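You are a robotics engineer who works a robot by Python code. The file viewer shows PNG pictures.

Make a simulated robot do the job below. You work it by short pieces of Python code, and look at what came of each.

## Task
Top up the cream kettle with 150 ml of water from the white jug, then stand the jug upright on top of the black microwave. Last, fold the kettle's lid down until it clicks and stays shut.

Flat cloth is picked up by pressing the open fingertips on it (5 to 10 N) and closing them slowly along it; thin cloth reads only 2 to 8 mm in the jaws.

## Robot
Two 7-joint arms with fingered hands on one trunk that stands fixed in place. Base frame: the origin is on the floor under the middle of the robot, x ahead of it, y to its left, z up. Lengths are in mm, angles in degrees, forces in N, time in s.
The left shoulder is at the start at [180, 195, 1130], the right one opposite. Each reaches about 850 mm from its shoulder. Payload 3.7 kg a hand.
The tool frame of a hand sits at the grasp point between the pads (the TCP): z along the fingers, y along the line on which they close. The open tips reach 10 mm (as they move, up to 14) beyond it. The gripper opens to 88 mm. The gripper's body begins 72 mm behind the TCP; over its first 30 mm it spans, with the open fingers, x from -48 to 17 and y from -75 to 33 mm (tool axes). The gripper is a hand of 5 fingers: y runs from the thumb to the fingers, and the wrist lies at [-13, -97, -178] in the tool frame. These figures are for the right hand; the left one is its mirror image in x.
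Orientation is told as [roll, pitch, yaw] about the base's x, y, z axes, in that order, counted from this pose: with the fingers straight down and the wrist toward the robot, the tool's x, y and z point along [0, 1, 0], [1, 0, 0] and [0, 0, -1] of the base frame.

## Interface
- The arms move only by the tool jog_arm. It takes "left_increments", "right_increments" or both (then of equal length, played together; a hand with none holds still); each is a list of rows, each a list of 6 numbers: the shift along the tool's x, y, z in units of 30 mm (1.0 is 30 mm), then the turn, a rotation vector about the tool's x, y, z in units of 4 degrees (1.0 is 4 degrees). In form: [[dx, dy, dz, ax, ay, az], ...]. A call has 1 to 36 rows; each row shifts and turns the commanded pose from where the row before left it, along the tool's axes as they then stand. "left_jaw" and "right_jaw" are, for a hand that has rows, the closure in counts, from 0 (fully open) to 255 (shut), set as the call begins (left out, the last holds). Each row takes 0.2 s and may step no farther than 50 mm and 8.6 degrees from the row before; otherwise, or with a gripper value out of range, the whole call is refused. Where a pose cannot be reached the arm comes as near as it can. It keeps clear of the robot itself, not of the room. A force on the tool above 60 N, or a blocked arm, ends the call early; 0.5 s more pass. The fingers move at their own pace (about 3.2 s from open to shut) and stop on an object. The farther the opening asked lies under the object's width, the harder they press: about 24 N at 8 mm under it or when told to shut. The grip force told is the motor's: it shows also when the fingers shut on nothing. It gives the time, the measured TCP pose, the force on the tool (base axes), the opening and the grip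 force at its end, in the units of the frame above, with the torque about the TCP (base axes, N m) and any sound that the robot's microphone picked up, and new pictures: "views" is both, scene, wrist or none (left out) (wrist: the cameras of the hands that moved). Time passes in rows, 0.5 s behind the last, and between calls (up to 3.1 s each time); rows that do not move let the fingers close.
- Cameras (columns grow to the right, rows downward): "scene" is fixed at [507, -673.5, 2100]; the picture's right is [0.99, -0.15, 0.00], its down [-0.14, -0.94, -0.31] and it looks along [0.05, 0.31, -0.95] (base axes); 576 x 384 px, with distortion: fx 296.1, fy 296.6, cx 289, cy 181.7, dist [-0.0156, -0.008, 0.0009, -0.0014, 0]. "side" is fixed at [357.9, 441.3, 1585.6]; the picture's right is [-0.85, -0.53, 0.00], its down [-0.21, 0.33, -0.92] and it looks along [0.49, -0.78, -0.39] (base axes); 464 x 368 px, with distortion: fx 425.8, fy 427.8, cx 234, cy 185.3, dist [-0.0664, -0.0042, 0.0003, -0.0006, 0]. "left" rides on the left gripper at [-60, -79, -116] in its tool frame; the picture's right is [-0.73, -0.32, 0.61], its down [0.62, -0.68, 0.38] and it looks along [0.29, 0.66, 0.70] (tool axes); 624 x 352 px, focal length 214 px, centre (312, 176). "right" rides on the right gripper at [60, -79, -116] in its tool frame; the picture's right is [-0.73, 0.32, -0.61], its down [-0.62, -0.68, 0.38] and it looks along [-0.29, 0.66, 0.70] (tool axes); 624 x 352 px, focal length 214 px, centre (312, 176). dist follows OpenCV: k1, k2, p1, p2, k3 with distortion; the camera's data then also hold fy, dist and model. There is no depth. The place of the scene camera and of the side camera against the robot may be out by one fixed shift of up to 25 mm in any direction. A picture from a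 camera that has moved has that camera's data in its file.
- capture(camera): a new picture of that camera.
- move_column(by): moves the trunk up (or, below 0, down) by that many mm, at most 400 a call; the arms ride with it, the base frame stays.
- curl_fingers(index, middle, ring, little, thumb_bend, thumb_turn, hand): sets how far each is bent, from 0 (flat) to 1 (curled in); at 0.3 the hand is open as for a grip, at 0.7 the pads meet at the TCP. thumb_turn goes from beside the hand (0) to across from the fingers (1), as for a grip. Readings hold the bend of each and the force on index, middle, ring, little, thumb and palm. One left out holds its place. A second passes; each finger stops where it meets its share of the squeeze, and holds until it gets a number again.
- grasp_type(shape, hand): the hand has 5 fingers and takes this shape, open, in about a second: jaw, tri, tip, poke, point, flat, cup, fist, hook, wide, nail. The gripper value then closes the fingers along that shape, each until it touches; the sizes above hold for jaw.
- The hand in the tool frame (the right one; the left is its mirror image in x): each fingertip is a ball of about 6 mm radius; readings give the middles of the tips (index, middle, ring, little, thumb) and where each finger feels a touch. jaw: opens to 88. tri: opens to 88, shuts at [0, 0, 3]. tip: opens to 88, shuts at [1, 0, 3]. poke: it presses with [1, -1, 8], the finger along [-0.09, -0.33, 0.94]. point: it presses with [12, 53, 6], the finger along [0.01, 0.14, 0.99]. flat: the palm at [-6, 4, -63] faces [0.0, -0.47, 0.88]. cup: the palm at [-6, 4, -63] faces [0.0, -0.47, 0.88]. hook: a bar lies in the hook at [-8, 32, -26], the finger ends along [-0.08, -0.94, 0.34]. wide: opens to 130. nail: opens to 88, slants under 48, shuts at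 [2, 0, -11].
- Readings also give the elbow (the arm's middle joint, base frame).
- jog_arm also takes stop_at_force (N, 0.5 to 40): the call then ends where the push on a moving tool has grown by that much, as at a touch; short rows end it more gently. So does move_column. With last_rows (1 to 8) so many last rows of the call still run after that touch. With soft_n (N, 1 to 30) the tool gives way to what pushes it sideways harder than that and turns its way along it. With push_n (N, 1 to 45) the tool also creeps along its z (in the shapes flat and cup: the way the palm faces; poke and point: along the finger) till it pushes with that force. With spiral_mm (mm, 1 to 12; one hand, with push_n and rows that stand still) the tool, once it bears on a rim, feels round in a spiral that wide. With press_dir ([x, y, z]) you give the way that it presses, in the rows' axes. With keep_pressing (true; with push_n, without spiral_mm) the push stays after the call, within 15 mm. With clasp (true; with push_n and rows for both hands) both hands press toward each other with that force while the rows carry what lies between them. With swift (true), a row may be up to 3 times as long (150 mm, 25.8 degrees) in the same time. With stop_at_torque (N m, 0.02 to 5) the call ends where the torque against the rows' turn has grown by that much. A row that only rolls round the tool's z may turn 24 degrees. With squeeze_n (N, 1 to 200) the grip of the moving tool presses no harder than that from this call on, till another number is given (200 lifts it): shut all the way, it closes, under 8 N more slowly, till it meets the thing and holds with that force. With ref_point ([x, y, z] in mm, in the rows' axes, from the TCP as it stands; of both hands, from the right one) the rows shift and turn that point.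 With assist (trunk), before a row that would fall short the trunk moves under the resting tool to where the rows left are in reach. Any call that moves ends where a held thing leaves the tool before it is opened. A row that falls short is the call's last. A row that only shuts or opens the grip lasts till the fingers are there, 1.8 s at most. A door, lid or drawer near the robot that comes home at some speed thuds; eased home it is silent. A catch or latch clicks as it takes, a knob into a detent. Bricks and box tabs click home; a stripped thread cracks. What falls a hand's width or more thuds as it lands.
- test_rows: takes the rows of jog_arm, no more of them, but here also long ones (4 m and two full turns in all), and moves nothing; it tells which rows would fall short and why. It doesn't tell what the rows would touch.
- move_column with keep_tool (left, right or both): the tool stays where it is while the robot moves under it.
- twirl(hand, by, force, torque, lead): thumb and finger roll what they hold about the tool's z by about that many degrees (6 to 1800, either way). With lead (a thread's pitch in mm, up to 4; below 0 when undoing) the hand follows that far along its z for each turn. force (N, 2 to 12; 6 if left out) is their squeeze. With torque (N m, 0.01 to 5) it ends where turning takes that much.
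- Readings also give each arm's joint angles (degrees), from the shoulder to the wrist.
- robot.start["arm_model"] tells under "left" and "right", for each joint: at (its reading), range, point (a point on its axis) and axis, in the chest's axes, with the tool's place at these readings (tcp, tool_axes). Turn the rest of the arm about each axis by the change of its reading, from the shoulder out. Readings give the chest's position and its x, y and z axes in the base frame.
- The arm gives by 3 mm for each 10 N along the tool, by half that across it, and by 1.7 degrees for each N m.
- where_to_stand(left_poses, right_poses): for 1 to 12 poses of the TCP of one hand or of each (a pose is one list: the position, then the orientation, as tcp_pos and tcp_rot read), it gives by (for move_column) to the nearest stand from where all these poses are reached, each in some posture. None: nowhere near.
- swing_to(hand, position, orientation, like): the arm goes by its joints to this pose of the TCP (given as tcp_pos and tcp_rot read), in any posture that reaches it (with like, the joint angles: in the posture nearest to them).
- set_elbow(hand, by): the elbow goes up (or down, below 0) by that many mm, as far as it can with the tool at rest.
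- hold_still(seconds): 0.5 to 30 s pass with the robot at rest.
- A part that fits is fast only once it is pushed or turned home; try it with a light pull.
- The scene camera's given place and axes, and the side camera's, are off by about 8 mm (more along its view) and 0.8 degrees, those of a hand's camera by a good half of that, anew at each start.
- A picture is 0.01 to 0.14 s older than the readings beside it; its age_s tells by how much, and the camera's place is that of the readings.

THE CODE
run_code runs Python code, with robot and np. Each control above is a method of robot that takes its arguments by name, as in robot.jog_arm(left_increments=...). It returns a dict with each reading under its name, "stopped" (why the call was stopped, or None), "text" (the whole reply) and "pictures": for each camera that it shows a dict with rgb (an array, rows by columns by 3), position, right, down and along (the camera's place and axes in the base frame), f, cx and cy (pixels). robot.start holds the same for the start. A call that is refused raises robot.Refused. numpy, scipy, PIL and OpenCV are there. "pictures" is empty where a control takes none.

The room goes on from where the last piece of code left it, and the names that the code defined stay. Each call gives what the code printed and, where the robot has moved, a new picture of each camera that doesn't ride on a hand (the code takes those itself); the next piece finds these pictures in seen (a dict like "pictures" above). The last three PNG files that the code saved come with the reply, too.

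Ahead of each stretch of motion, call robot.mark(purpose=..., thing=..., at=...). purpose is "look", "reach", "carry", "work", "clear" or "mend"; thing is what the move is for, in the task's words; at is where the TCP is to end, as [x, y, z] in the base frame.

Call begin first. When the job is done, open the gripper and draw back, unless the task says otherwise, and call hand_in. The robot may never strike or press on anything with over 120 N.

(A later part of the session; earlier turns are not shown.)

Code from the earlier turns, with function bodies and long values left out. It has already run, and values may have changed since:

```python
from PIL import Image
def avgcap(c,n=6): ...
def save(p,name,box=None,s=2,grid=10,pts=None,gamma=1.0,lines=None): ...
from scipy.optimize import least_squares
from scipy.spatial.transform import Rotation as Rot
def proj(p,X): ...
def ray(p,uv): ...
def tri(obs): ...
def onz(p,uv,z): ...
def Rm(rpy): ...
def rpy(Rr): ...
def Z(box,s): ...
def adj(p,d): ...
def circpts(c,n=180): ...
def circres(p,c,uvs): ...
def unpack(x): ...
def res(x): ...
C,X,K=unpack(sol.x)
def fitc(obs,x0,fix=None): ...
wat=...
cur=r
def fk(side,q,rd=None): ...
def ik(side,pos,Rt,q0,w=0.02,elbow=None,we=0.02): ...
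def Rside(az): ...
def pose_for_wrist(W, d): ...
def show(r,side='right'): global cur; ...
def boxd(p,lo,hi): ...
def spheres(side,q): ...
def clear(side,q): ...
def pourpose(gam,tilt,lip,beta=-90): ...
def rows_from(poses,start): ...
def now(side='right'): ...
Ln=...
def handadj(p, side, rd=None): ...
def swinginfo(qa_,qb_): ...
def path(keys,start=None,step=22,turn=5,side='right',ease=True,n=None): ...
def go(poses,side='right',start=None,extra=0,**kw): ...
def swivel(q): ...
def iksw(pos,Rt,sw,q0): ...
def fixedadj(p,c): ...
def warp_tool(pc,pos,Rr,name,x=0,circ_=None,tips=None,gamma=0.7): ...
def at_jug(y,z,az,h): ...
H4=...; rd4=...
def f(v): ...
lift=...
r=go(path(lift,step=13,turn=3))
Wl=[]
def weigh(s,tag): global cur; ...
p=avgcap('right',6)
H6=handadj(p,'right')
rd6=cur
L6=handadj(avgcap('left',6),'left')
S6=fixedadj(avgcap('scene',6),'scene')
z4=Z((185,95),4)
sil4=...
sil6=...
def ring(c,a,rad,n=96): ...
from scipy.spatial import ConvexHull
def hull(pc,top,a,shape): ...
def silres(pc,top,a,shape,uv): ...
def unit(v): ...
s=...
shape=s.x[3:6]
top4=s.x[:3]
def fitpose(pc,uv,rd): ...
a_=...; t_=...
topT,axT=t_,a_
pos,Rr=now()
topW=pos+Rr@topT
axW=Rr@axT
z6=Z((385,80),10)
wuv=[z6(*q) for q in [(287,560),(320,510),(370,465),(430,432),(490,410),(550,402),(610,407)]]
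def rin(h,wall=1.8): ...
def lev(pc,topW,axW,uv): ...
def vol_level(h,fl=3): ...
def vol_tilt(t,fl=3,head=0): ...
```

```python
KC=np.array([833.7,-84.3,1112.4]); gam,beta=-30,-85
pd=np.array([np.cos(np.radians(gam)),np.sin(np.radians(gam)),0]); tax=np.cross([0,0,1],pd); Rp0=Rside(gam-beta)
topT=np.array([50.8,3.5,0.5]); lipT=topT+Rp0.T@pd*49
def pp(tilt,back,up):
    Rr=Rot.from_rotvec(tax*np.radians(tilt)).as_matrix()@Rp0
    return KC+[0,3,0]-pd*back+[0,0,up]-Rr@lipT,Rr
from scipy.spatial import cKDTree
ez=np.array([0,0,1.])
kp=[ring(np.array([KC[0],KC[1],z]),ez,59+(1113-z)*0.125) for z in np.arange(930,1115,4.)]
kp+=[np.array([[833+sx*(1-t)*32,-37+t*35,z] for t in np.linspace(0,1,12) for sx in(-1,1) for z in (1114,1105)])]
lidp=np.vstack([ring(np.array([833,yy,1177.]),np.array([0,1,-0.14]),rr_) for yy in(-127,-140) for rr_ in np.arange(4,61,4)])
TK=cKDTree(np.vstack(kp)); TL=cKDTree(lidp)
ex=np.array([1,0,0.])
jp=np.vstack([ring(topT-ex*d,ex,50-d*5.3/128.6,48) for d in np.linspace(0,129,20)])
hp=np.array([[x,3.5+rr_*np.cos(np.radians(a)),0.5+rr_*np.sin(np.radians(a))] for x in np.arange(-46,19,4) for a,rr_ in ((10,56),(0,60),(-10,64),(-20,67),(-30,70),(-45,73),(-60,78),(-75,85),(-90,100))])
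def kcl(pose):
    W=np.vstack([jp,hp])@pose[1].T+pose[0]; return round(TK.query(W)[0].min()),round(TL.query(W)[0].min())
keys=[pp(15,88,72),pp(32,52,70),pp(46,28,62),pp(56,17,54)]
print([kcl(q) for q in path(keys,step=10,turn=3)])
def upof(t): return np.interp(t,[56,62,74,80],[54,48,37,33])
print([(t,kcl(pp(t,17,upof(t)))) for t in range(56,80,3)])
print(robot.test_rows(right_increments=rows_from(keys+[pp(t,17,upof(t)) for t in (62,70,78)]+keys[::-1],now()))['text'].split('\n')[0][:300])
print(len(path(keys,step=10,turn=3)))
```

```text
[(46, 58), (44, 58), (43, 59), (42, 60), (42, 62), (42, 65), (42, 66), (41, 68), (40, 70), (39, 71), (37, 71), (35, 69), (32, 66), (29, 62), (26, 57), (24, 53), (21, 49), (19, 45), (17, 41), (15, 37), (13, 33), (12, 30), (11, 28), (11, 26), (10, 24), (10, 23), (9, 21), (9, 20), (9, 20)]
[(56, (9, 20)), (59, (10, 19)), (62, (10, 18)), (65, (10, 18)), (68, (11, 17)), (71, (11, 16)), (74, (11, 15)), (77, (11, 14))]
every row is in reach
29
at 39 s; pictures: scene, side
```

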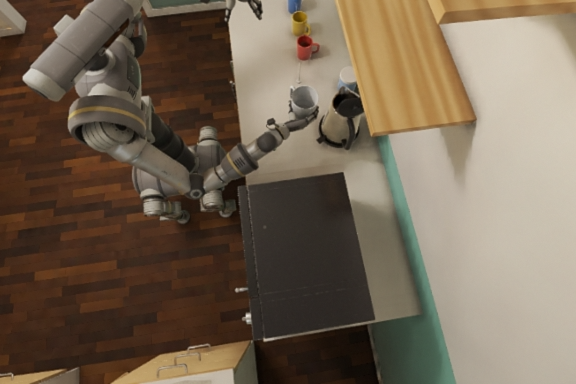

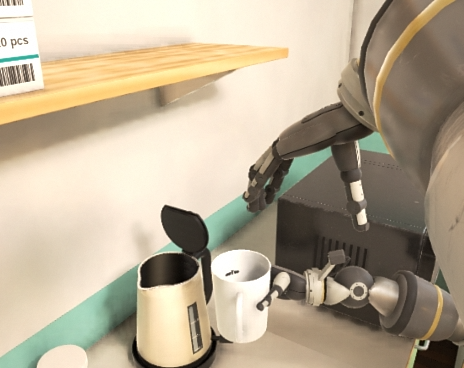

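```python
def upof(t): return np.interp(t,[54,62,74,80],[58,50,39,35])
keys=[pp(15,88,74),pp(32,52,72),pp(45,29,65),pp(54,17,58)]
robot.mark(purpose='work',thing='white jug',at=pp(73,17,upof(73))[0].tolist())
r=go(path(keys,step=10,turn=3)); cmd=keys[-1]
if r['stopped'] is None: weigh(5,'tilt54')
def snap():
    return handadj(avgcap('right',4),'right'),handadj(avgcap('left',4),'left'),fixedadj(avgcap('scene',4),'scene'),fixedadj(avgcap('side',4),'side')
def report():
    global Hn,Ln,Sn,Dn
    Hn,Ln,Sn,Dn=snap(); pos,Rr=now(); tw=pos+Rr@topT; aw=Rr@ex; lip=pos+Rr@lipT
    print('hand tilt',np.degrees(np.arccos(aw[2])).round(2),'lip',lip)
    ln=lambda pc:[proj(pc,ring(tw,aw,shape[0])),proj(pc,circpts(K['krim'])),proj(pc,[lip,[lip[0],lip[1],1112]])]
    save(Hn,'a.png',(130,0,490,352),3,grid=20,lines=ln(Hn)[1:])
    save(Sn,'t1.png',(300,60,380,140),7,grid=20,lines=ln(Sn)[2:]); save(Ln,'t2.png',(330,30,470,170),4,grid=20)
    Image.fromarray(np.hstack([np.array(Image.open('t1.png')),np.array(Image.open('t2.png'))])).save('b.png')
    save(Dn,'c.png',(110,180,300,340),5,grid=20,lines=ln(Dn)[2:])
    Image.open('a.png').save('a.png')
report()
```

```text
t 44.8 stopped None
  right_tcp_pos [755.9, -36.5, 1184.2]
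  right_tcp_rot [83.4, 53.7, -38.0]
  right_force [-0.7, -0.5, -3.3]
  right_wrist_torque [-0.07, -0.06, 0.0]
  right_gripper_width 89.7
  right_grip_force 24.0
  right_shape wide
  right_bend [0.28, 0.3, 0.3, 0.31, 0.27, 0.96]
  right_finger forces [19.0, 10.2, 3.2, 4.9, 33.2, 0.0]
  right_fingertips [[5.3, 54.4, -0.9], [-10.8, 50.1, 3.4], [-23.5, 50.4, 1.5], [-35.9, 47.9, -16.7], [1.9, -52.5, 0.5]]
  right_touch [[6.1, 46.4, -12.6], [-9.4, 47.1, 3.4], [-23.3, 45.9, -0.8], [-36.0, 35.1, -27.7], [2.2, -40.9, -18.1]]
  right_joint angles [55.5, 11.1, -26.7, 71.6, 39.8, -60.6, 126.9]
  right_elbow [336.6, -249.0, 1147.6]
  right joints allow a turn about the tool's z of [60.0, -140.0]
  chest position [37.4, 0.1, 1317.8]
  chest axes [[0.9998, 0.0, -0.0209], [0.0, 1.0, 0.0], [0.0209, 0.0, 0.9998]]
tilt54 5 [0.07, 0.01, -3.18] [-0.04, -0.09, -0.01] []
hand tilt 53.87 lip [ 818.33  -72.4  1171.62]
at 50 s; pictures: scene, side, b.png, c.png, a.png
```

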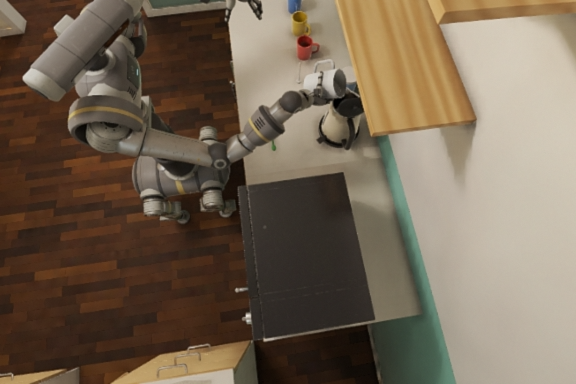

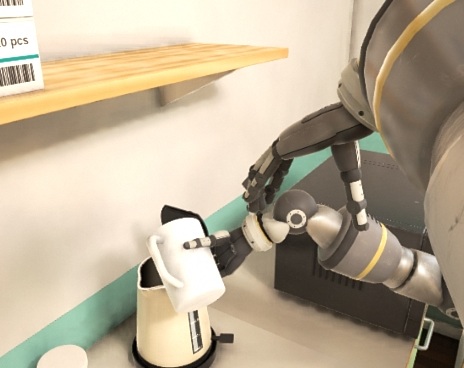

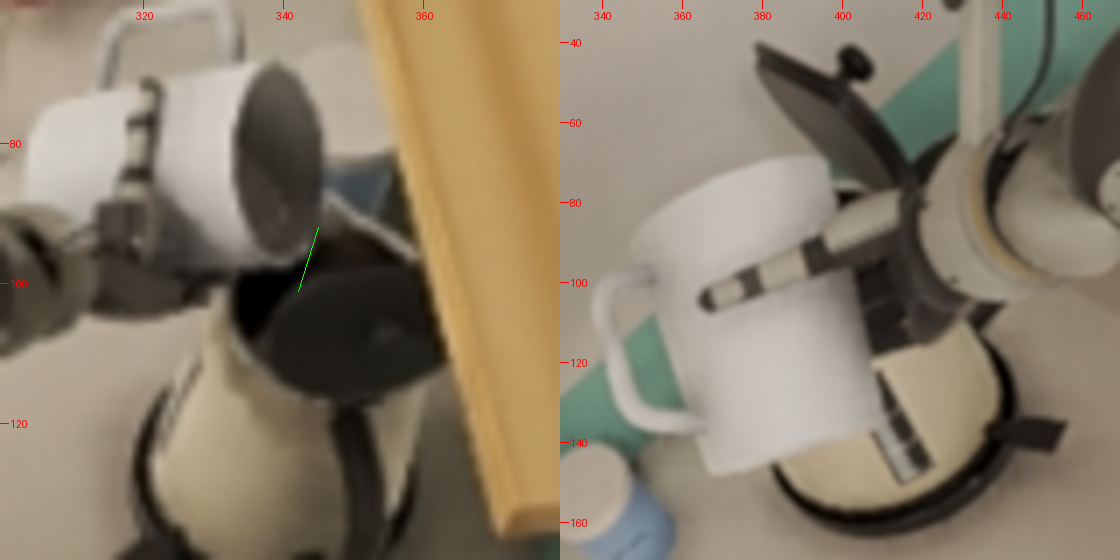

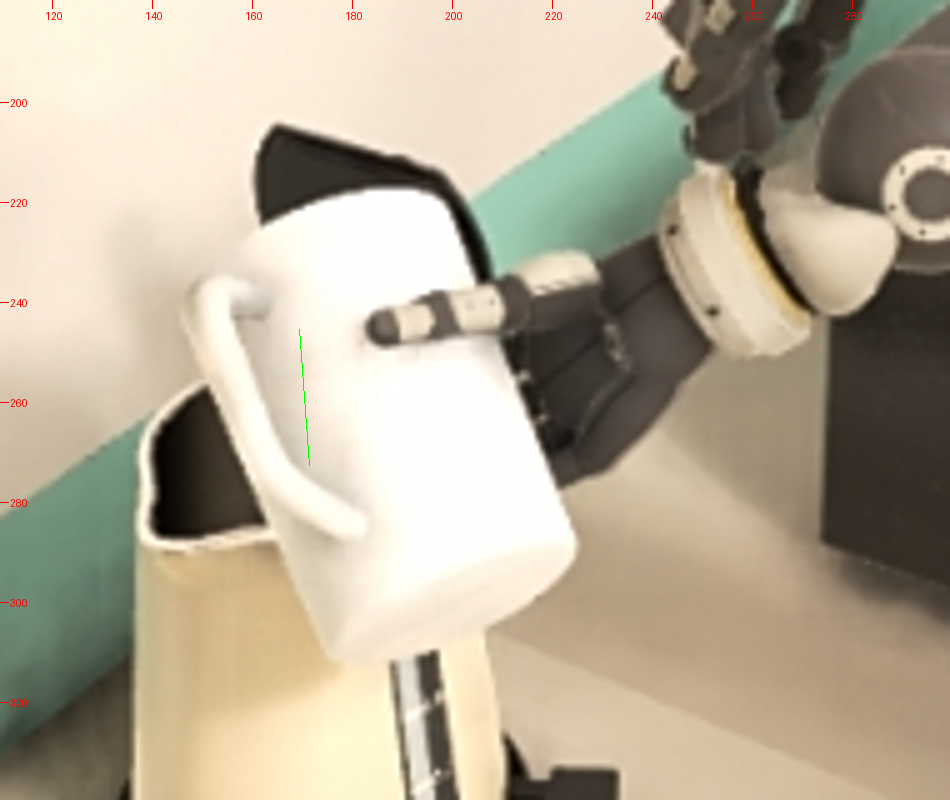

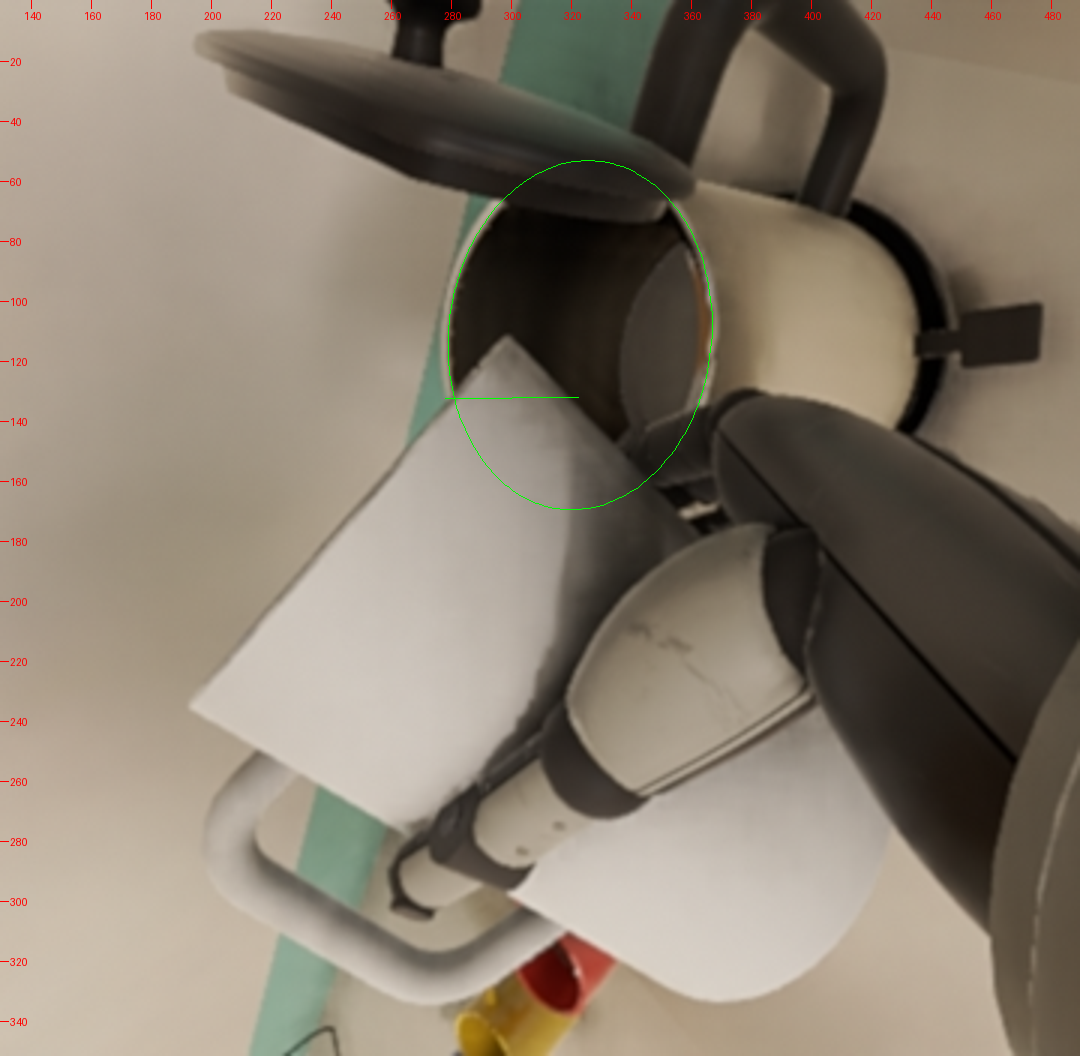

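```python
z7=Z((130,0),3); H7=Hn; rd7=cur
sil7=[z7(*q) for q in [(510,334),(560,385),(616,443),(660,488),(700,535),(189,707),(260,750),(330,790),(400,833),(508,893),(570,930),(640,971),(700,999),(750,999),(805,975),(850,928),(880,870),(890,835),(500,339),(455,397),(400,462),(340,530),(270,610),(200,692)]]
t_,a_,e=fitpose(H7,sil7,rd7); print(t_,np.degrees(a_[1:]),e,'axis at x=0',t_-a_*t_[0])
pos,Rr=now(); aw=Rr@a_; print('jug tilt',np.degrees(np.arccos(aw[2])),'azimuth',np.degrees(np.arctan2(aw[1],aw[0])))
def hl(pc,t_,a_):
    pos,Rr=now(); Hh,Q=hull(pc,pos+Rr@t_,Rr@a_,shape); return Q[np.r_[Hh.vertices,Hh.vertices[0]]]
save(H7,'a.png',(185,95,445,345),4,grid=20,lines=[hl(H7,t_,a_)])
save(Dn,'b.png',(130,200,250,320),7,grid=20,lines=[hl(Dn,t_,a_)])
save(Sn,'c.png',(295,55,365,115),12,grid=20,lines=[hl(Sn,t_,a_)])
```

```text
[51.5   4.21  1.78] [1.47 0.5 ] 0.988146724733507 axis at x=0 [0.02 2.88 1.33]
jug tilt 55.38280619485995 azimuth -29.58433111128946
at 50 s; pictures: a.png, b.png, c.png
```

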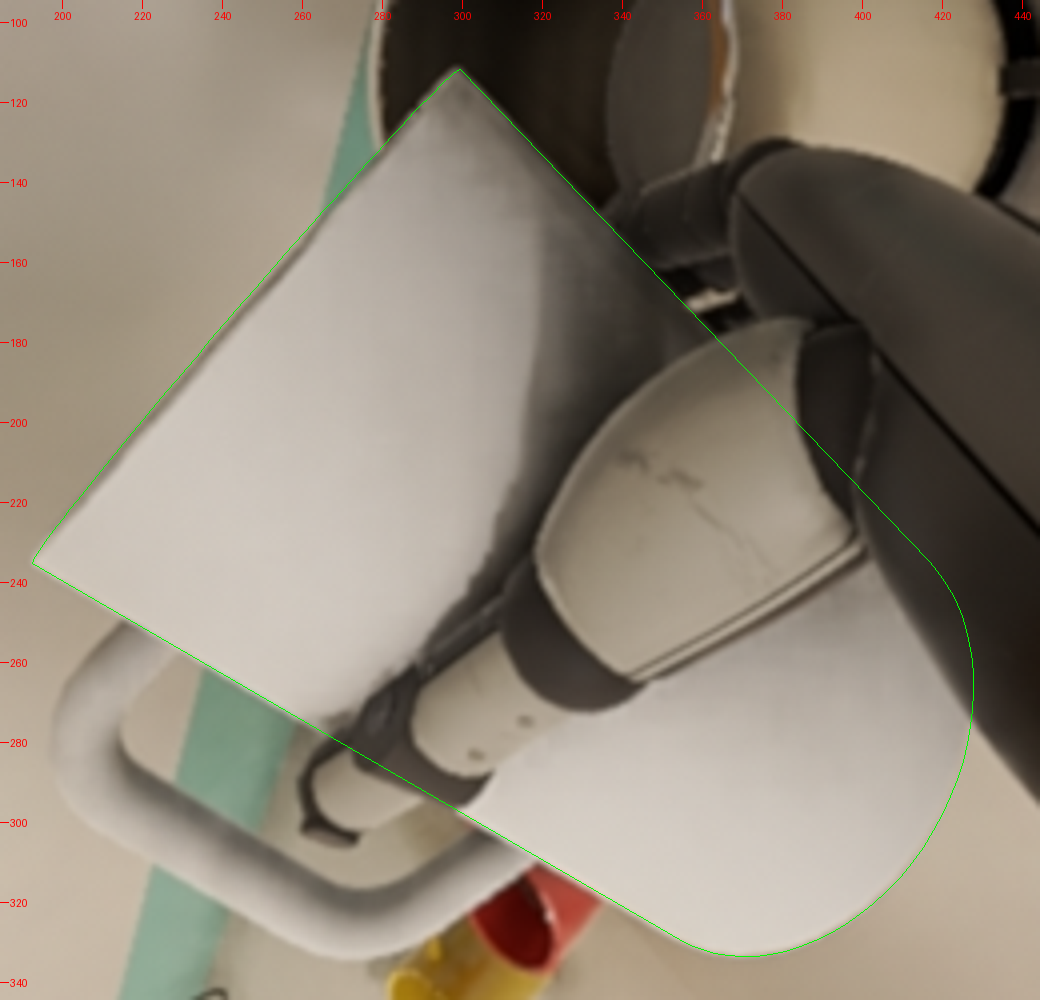

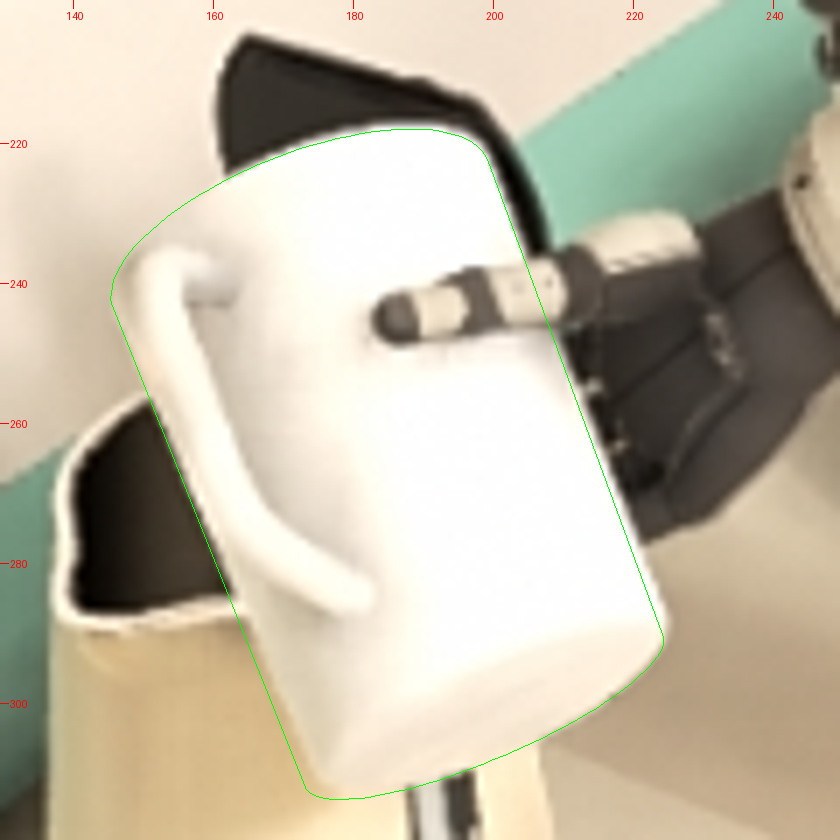

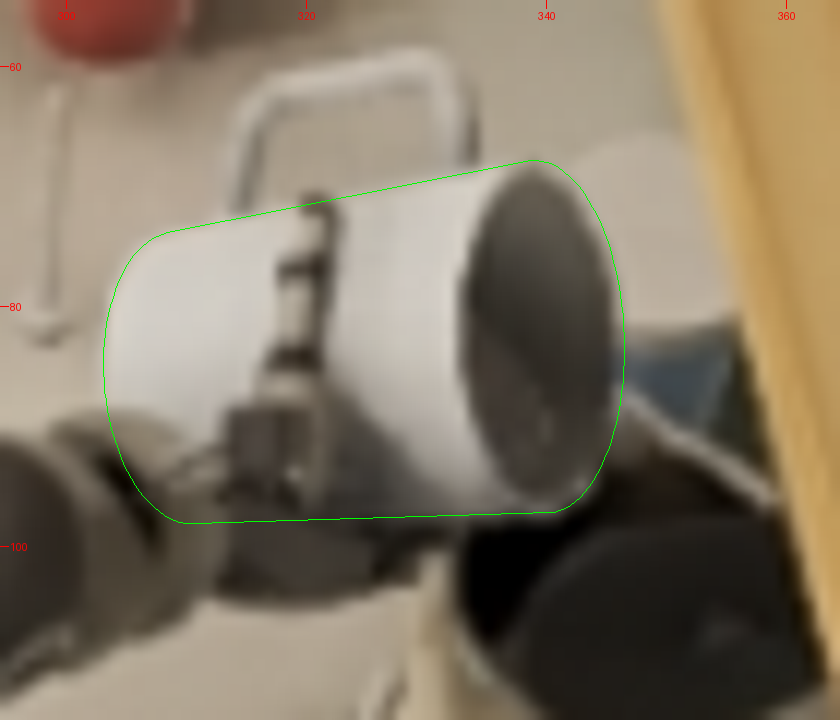

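```python
def tilt_to(t0,t1,rate=0.8,**kw):
    n=max(2,int(np.ceil(abs(t1-t0)/rate)))
    return go([pp(t,17,upof(t)) for t in np.linspace(t0,t1,n+1)[1:]],start=pp(t0,17,upof(t0)),**kw)
r=tilt_to(54,68,views='both'); pics=r['pictures']; print([l for l in r['text'].split('\n') if not l.startswith(('left_','right_'))])
weigh(2,'t68a'); weigh(4,'t68b')
report()
save(pics['right'],'t1.png',(230,40,390,200),4,grid=20); save(pics['scene'],'t2.png',(300,60,380,140),8,grid=20)
Image.fromarray(np.hstack([np.array(Image.open('t1.png')),np.array(Image.open('t2.png'))])).save('c.png')
for f_ in ('a.png','b.png'): Image.open(f_).copy().save(f_)
```

```text
t 53.7 stopped None
  right_tcp_pos [760.9, -38.8, 1187.0]
  right_tcp_rot [78.1, 67.7, -42.8]
  right_force [-0.3, -1.1, -3.0]
  right_wrist_torque [-0.05, -0.05, 0.0]
  right_gripper_width 89.8
  right_grip_force 24.1
  right_shape wide
  right_bend [0.28, 0.3, 0.3, 0.31, 0.27, 0.96]
  right_finger forces [19.4, 10.1, 3.2, 4.6, 33.3, 0.1]
  right_fingertips [[5.3, 54.4, -0.9], [-10.8, 50.1, 3.4], [-23.5, 50.4, 1.5], [-35.8, 46.8, -16.3], [1.9, -52.5, 0.5]]
  right_touch [[6.3, 45.9, -12.7], [-10.0, 46.6, 3.7], [-23.6, 46.6, -0.9], [-37.1, 34.4, -28.3], [3.5, -40.3, -20.0]]
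  right_joint angles [61.3, 11.3, -28.0, 63.3, 50.7, -66.3, 131.1]
  right_elbow [356.5, -248.5, 1181.6]
  right joints allow a turn about the tool's z of [40.0, -150.0]
  chest position [35.5, 0.5, 1318.9]
  chest axes [[0.9998, 0.0, -0.0201], [0.0, 1.0, 0.0], [0.0201, 0.0, 0.9998]]
['time_s: 53.7', "right joints allow a turn about the tool's z of: [40.0, -150.0]", 'trunk travel left (down, up): [-335.0, 81.0]', 'chest position: [35.5, 0.5, 1318.9]', 'chest axes: [[0.9998, 0.0, -0.0201], [0.0, 1.0, 0.0], [0.0201, 0.0, 0.9998]]', 'stops so far: 1, the hardest at 67 N']
t68a 2 [0.07, 0.2, -2.44] [-0.06, -0.04, 0.02] []
t68b 4 [0.03, 0.08, -2.33] [0.01, -0.02, 0.05] []
hand tilt 68.2 lip [ 818.63  -71.71 1157.29]
at 63 s; pictures: scene, side, c.png, a.png, b.png
```

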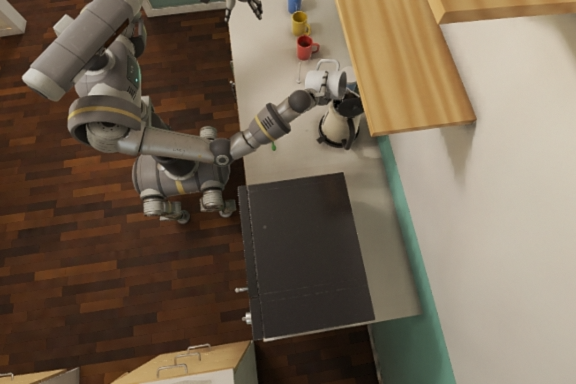

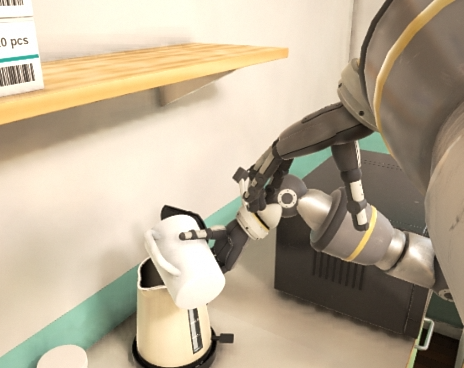

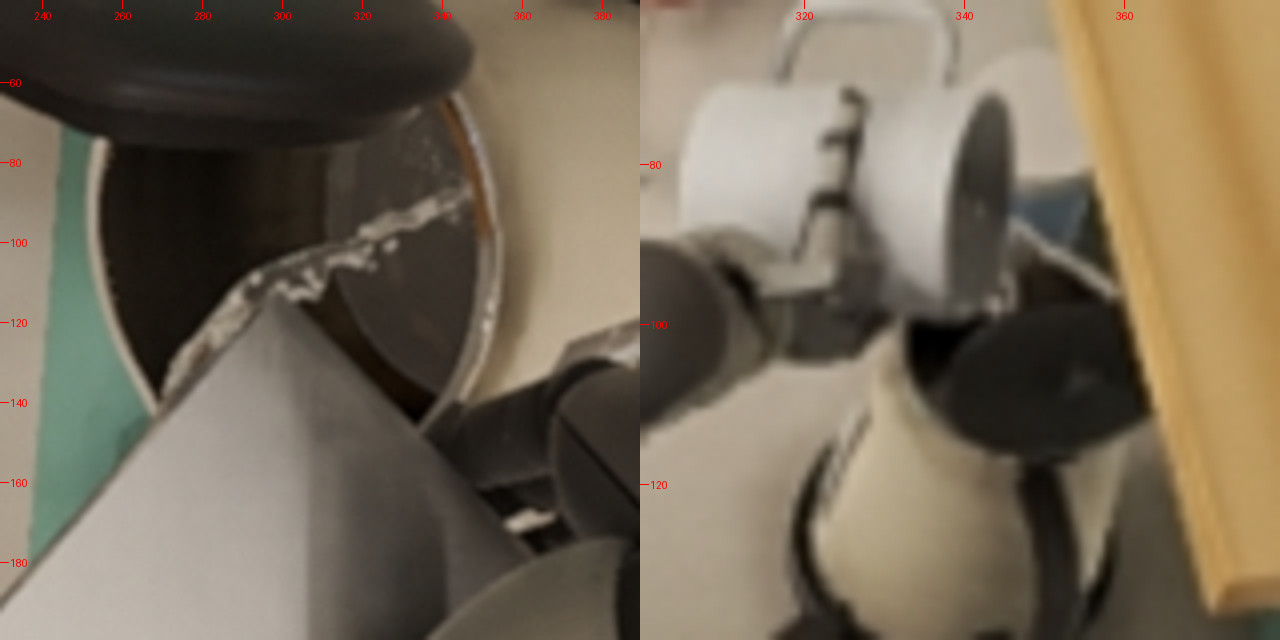

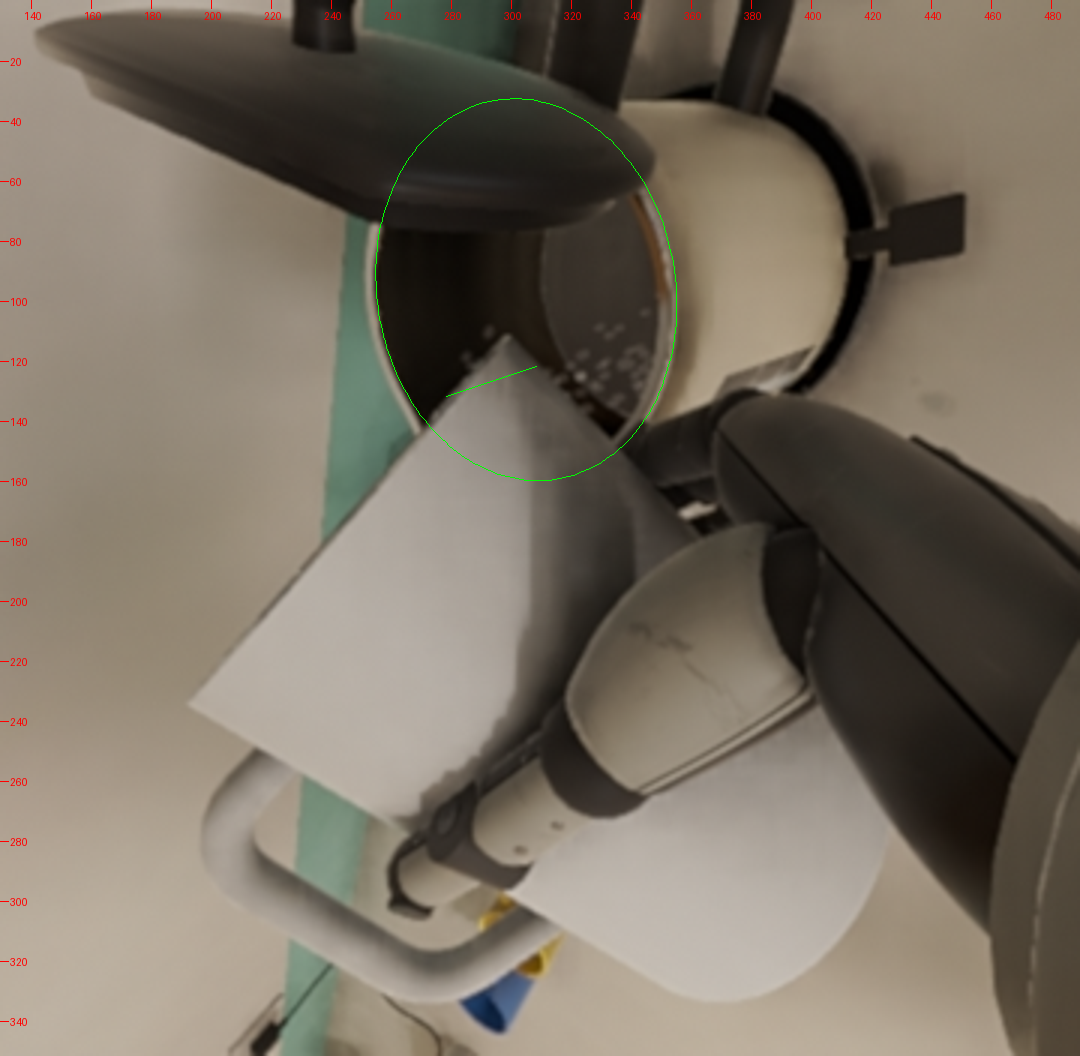

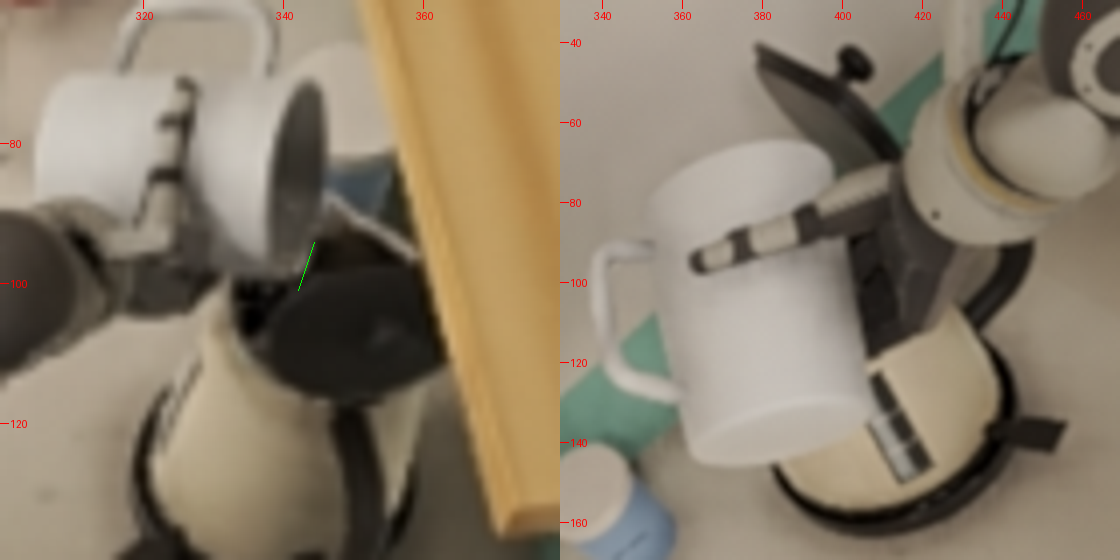

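```python
H8,L8,S8,D8=Hn,Ln,Sn,Dn
r=tilt_to(68,64,rate=2.0)
weigh(6,'t64')
Hn,Ln,Sn,Dn=snap()
print('spot',onz(Sn,(305.7,129.8),900),onz(H8,z7(935,402),900))
save(Sn,'a.png',(270,60,380,160),9,grid=10)
save(Hn,'b.png',(240,0,624,200),3.2,grid=20)
save(Ln,'c.png',(330,60,530,230),5.5,grid=20)
```

```text
t 66.3 stopped None
  right_tcp_pos [758.0, -37.7, 1186.5]
  right_tcp_rot [80.1, 63.6, -40.8]
  right_force [0.0, 0.0, -1.8]
  right_wrist_torque [-0.03, -0.06, -0.01]
  right_gripper_width 89.8
  right_grip_force 24.4
  right_shape wide
  right_bend [0.28, 0.3, 0.3, 0.31, 0.27, 0.96]
  right_finger forces [19.4, 9.9, 2.9, 4.5, 33.4, 0.1]
  right_fingertips [[5.3, 54.4, -0.9], [-10.8, 50.1, 3.4], [-23.5, 50.4, 1.5], [-35.8, 46.8, -16.3], [3.0, -51.2, 0.5]]
  right_touch [[6.1, 46.8, -12.9], [-10.1, 47.3, 4.1], [-22.8, 45.9, -1.0], [-37.4, 34.7, -27.7], [2.6, -40.7, -18.6]]
  right_joint angles [59.8, 12.0, -28.8, 66.3, 48.3, -64.3, 130.8]
  right_elbow [347.6, -249.3, 1172.3]
  right joints allow a turn about the tool's z of [50.0, -140.0]
  chest position [35.4, 0.4, 1318.8]
  chest axes [[0.9998, 0.0, -0.02], [0.0, 1.0, 0.0], [0.02, 0.0, 0.9998]]
t64 6 [0.08, -0.02, -2.23] [-0.05, -0.05, -0.01] []
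spot [690.28 -64.78 900.  ] [697.42 -64.69 900.  ]
at 73 s; pictures: scene, side, a.png, b.png, c.png
```

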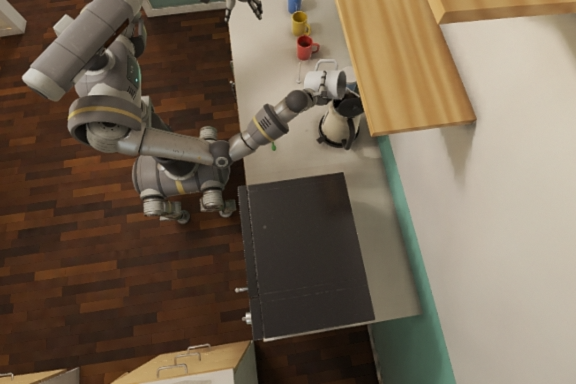

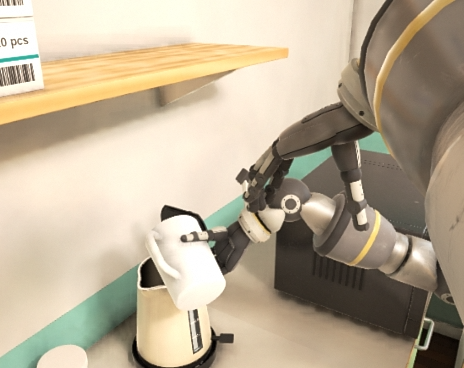

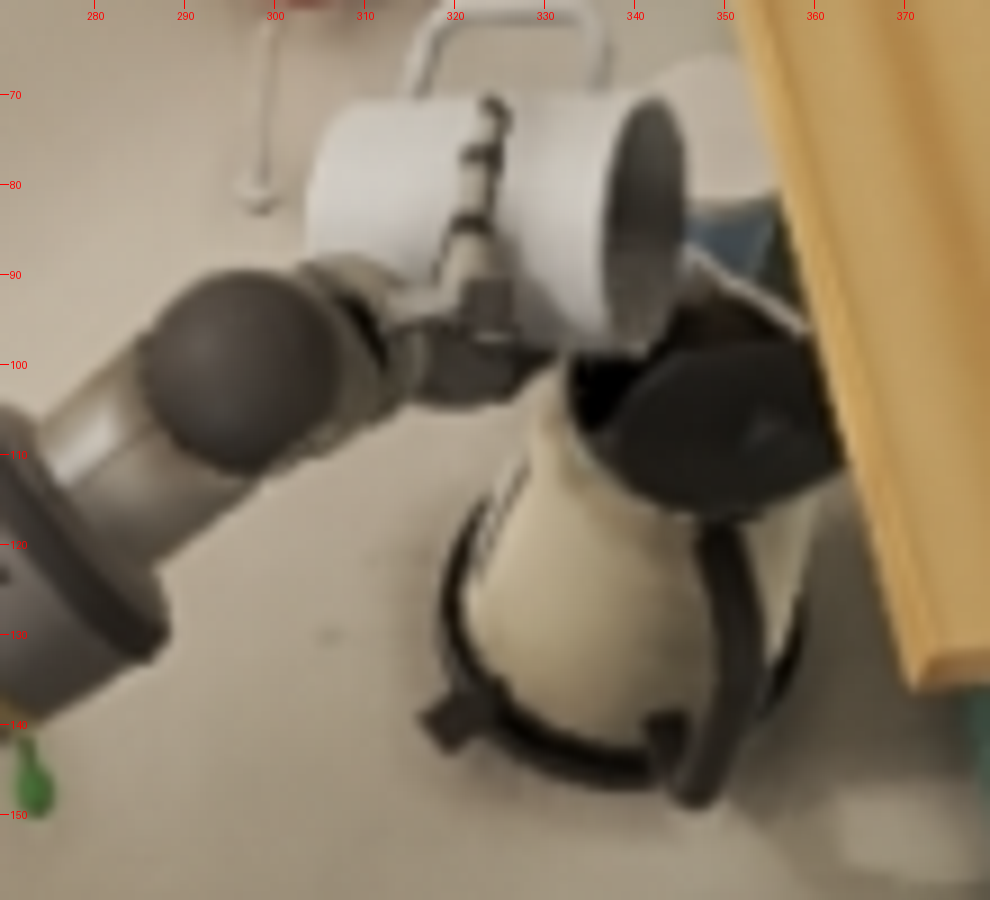

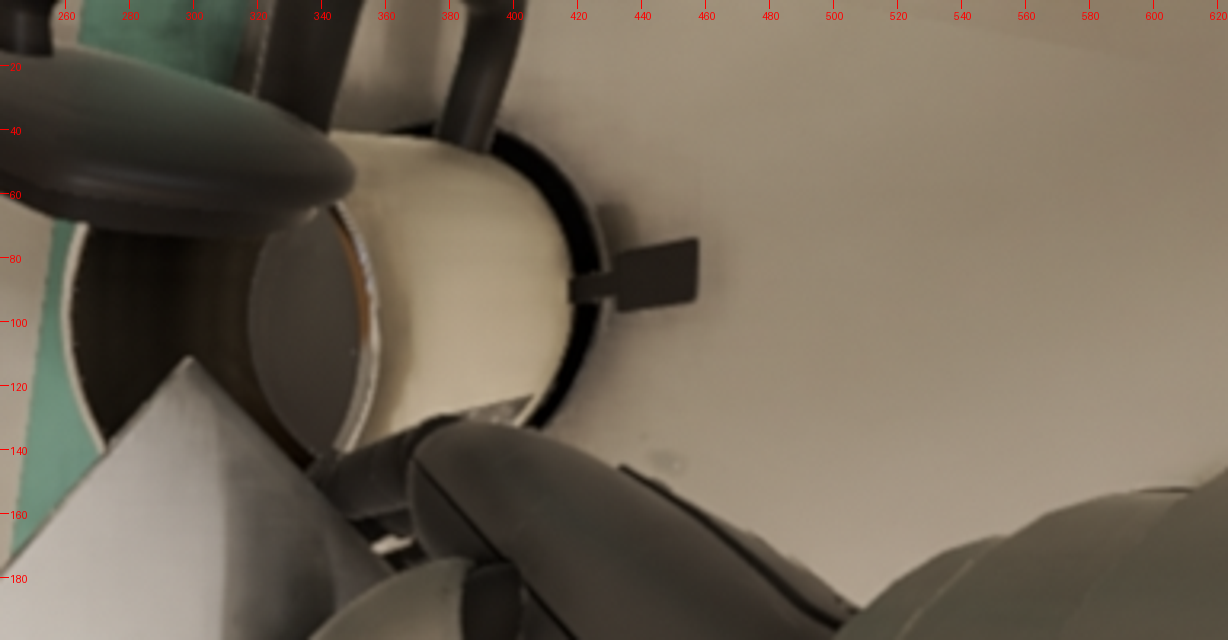

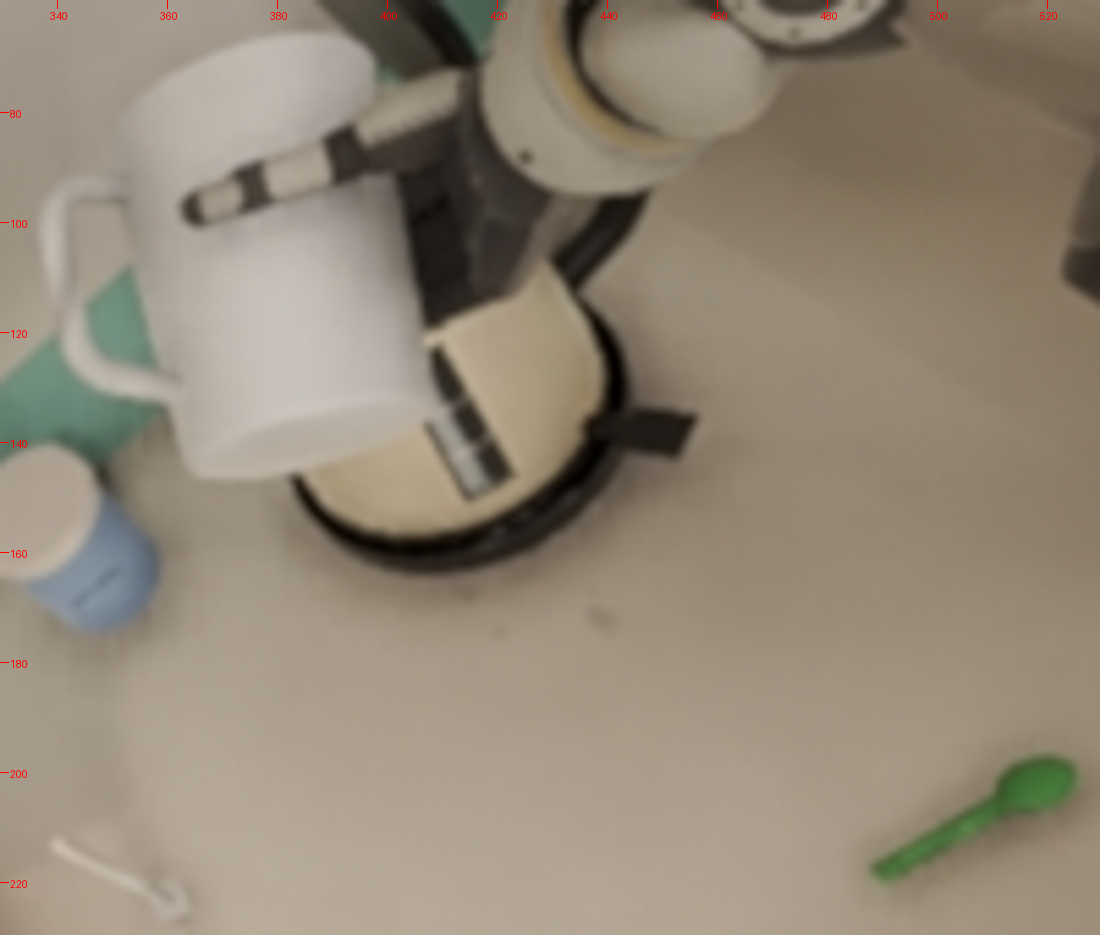

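```python
print(cur['time_s'])
tg=np.arange(50,85,0.25); vg=np.array([vol_tilt(t) for t in tg])
def sim(V,tk,ak,k,off=1.7):
    for t in np.arange(0,tk[-1],0.01):
        ex_=max(0,V-np.interp(np.interp(t,tk,ak)+off,tg,vg)); V-=k*ex_**2*0.01
    return V
from scipy.optimize import brentq
for k in (0.003,0.005,0.008,0.02):
    V0=brentq(lambda V:V-sim(V,[0,3.6,15.8,16.2,17],[54,68,68,64,64],k)-97.4,200,330); V1=V0-97.4
    print(k,round(V0),[(th,round(V0-sim(V1,[0,1.2,4.2,5.0],[64,th,th,58],k))) for th in (73.5,74,74.5,75)])
def pp2(t): 
    p,Rr=pp(t,17,upof(t)+3); return p+[11,1,0],Rr
print([(t,kcl(pp2(t))) for t in (54,58,64,68,72,75)])
print(robot.test_rows(right_increments=rows_from([pp2(66),pp2(75),pp2(58)],now()))['text'].split('\n')[0][:300])
```

```text
72.4
0.003 268 [(73.5, 136), (74, 139), (74.5, 143), (75, 147)]
0.005 260 [(73.5, 140), (74, 144), (74.5, 148), (75, 152)]
0.008 255 [(73.5, 144), (74, 149), (74.5, 153), (75, 158)]
0.02 250 [(73.5, 151), (74, 156), (74.5, 161), (75, 166)]
[(54, (7, 17)), (58, (9, 17)), (64, (10, 18)), (68, (12, 17)), (72, (12, 16)), (75, (13, 15))]
every row is in reach
at 73 s; pictures: scene, side
```

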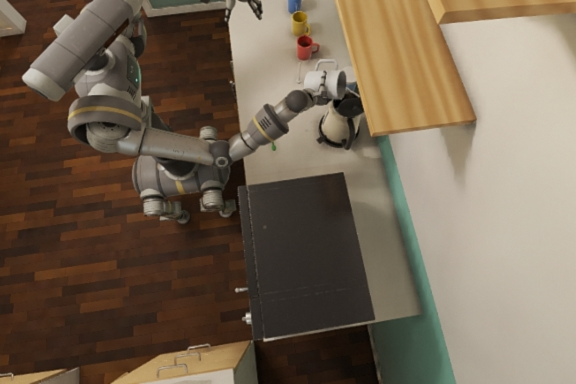

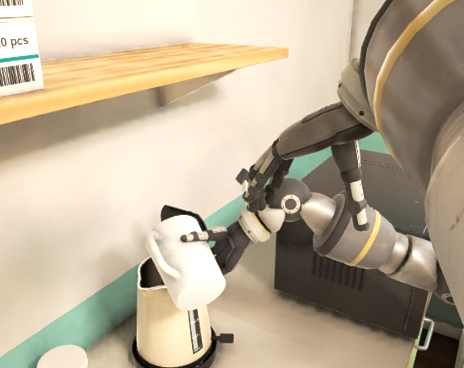

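```python
robot.mark(purpose='work',thing='white jug',at=pp2(62)[0].tolist())
s0=pp(64,17,upof(64)); a=pp2(65)
poses=[((pp(65,17,upof(65))[0]+a[0])/2,a[1])]+[pp2(t) for t in [66.6,68.4,70.2,72,73.4,74.3]+[74.3]*14+[72,68,64,62]]
r=go(poses,start=s0)
weigh(10,'t62')
print('poured',(3.185+Wl[-1][2][2])/9.81*1000)
Hn,Ln,Sn,Dn=snap()
save(Sn,'a.png',(270,60,380,160),9,grid=10)
save(Hn,'b.png',(130,0,490,352),3,grid=20,lines=[hl(Hn,t_,a_)])
save(Ln,'c.png',(330,60,530,230),5.5,grid=20)
```

```text
t 78.0 stopped None
  right_tcp_pos [768.5, -37.5, 1188.7]
  right_tcp_rot [81.1, 61.5, -40.0]
  right_force [-0.2, -0.4, -1.5]
  right_wrist_torque [0.01, -0.04, -0.02]
  right_gripper_width 89.8
  right_grip_force 23.8
  right_shape wide
  right_bend [0.28, 0.3, 0.31, 0.31, 0.26, 0.95]
  right_finger forces [18.9, 9.9, 2.4, 4.4, 32.8, 0.0]
  right_fingertips [[5.3, 54.4, -0.9], [-10.8, 50.1, 3.4], [-23.5, 50.4, 1.5], [-35.8, 46.8, -16.3], [3.0, -51.2, 0.5]]
  right_touch [[6.0, 47.3, -13.3], [-10.3, 47.5, 3.5], [-23.1, 44.9, -0.9], [-37.6, 34.8, -27.8], [3.3, -40.2, -18.8]]
  right_joint angles [61.0, 10.9, -28.6, 63.4, 47.6, -62.5, 128.3]
  right_elbow [350.7, -242.2, 1172.3]
  right joints allow a turn about the tool's z of [50.0, -130.0]
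  chest position [35.3, 0.3, 1318.9]
  chest axes [[0.9998, 0.0, -0.02], [0.0, 1.0, 0.0001], [0.02, -0.0001, 0.9998]]
t62 10 [-0.05, -0.02, -1.69] [-0.05, -0.02, 0.01] []
poured 152.39551478083587
at 88 s; pictures: scene, side, a.png, b.png, c.png
```

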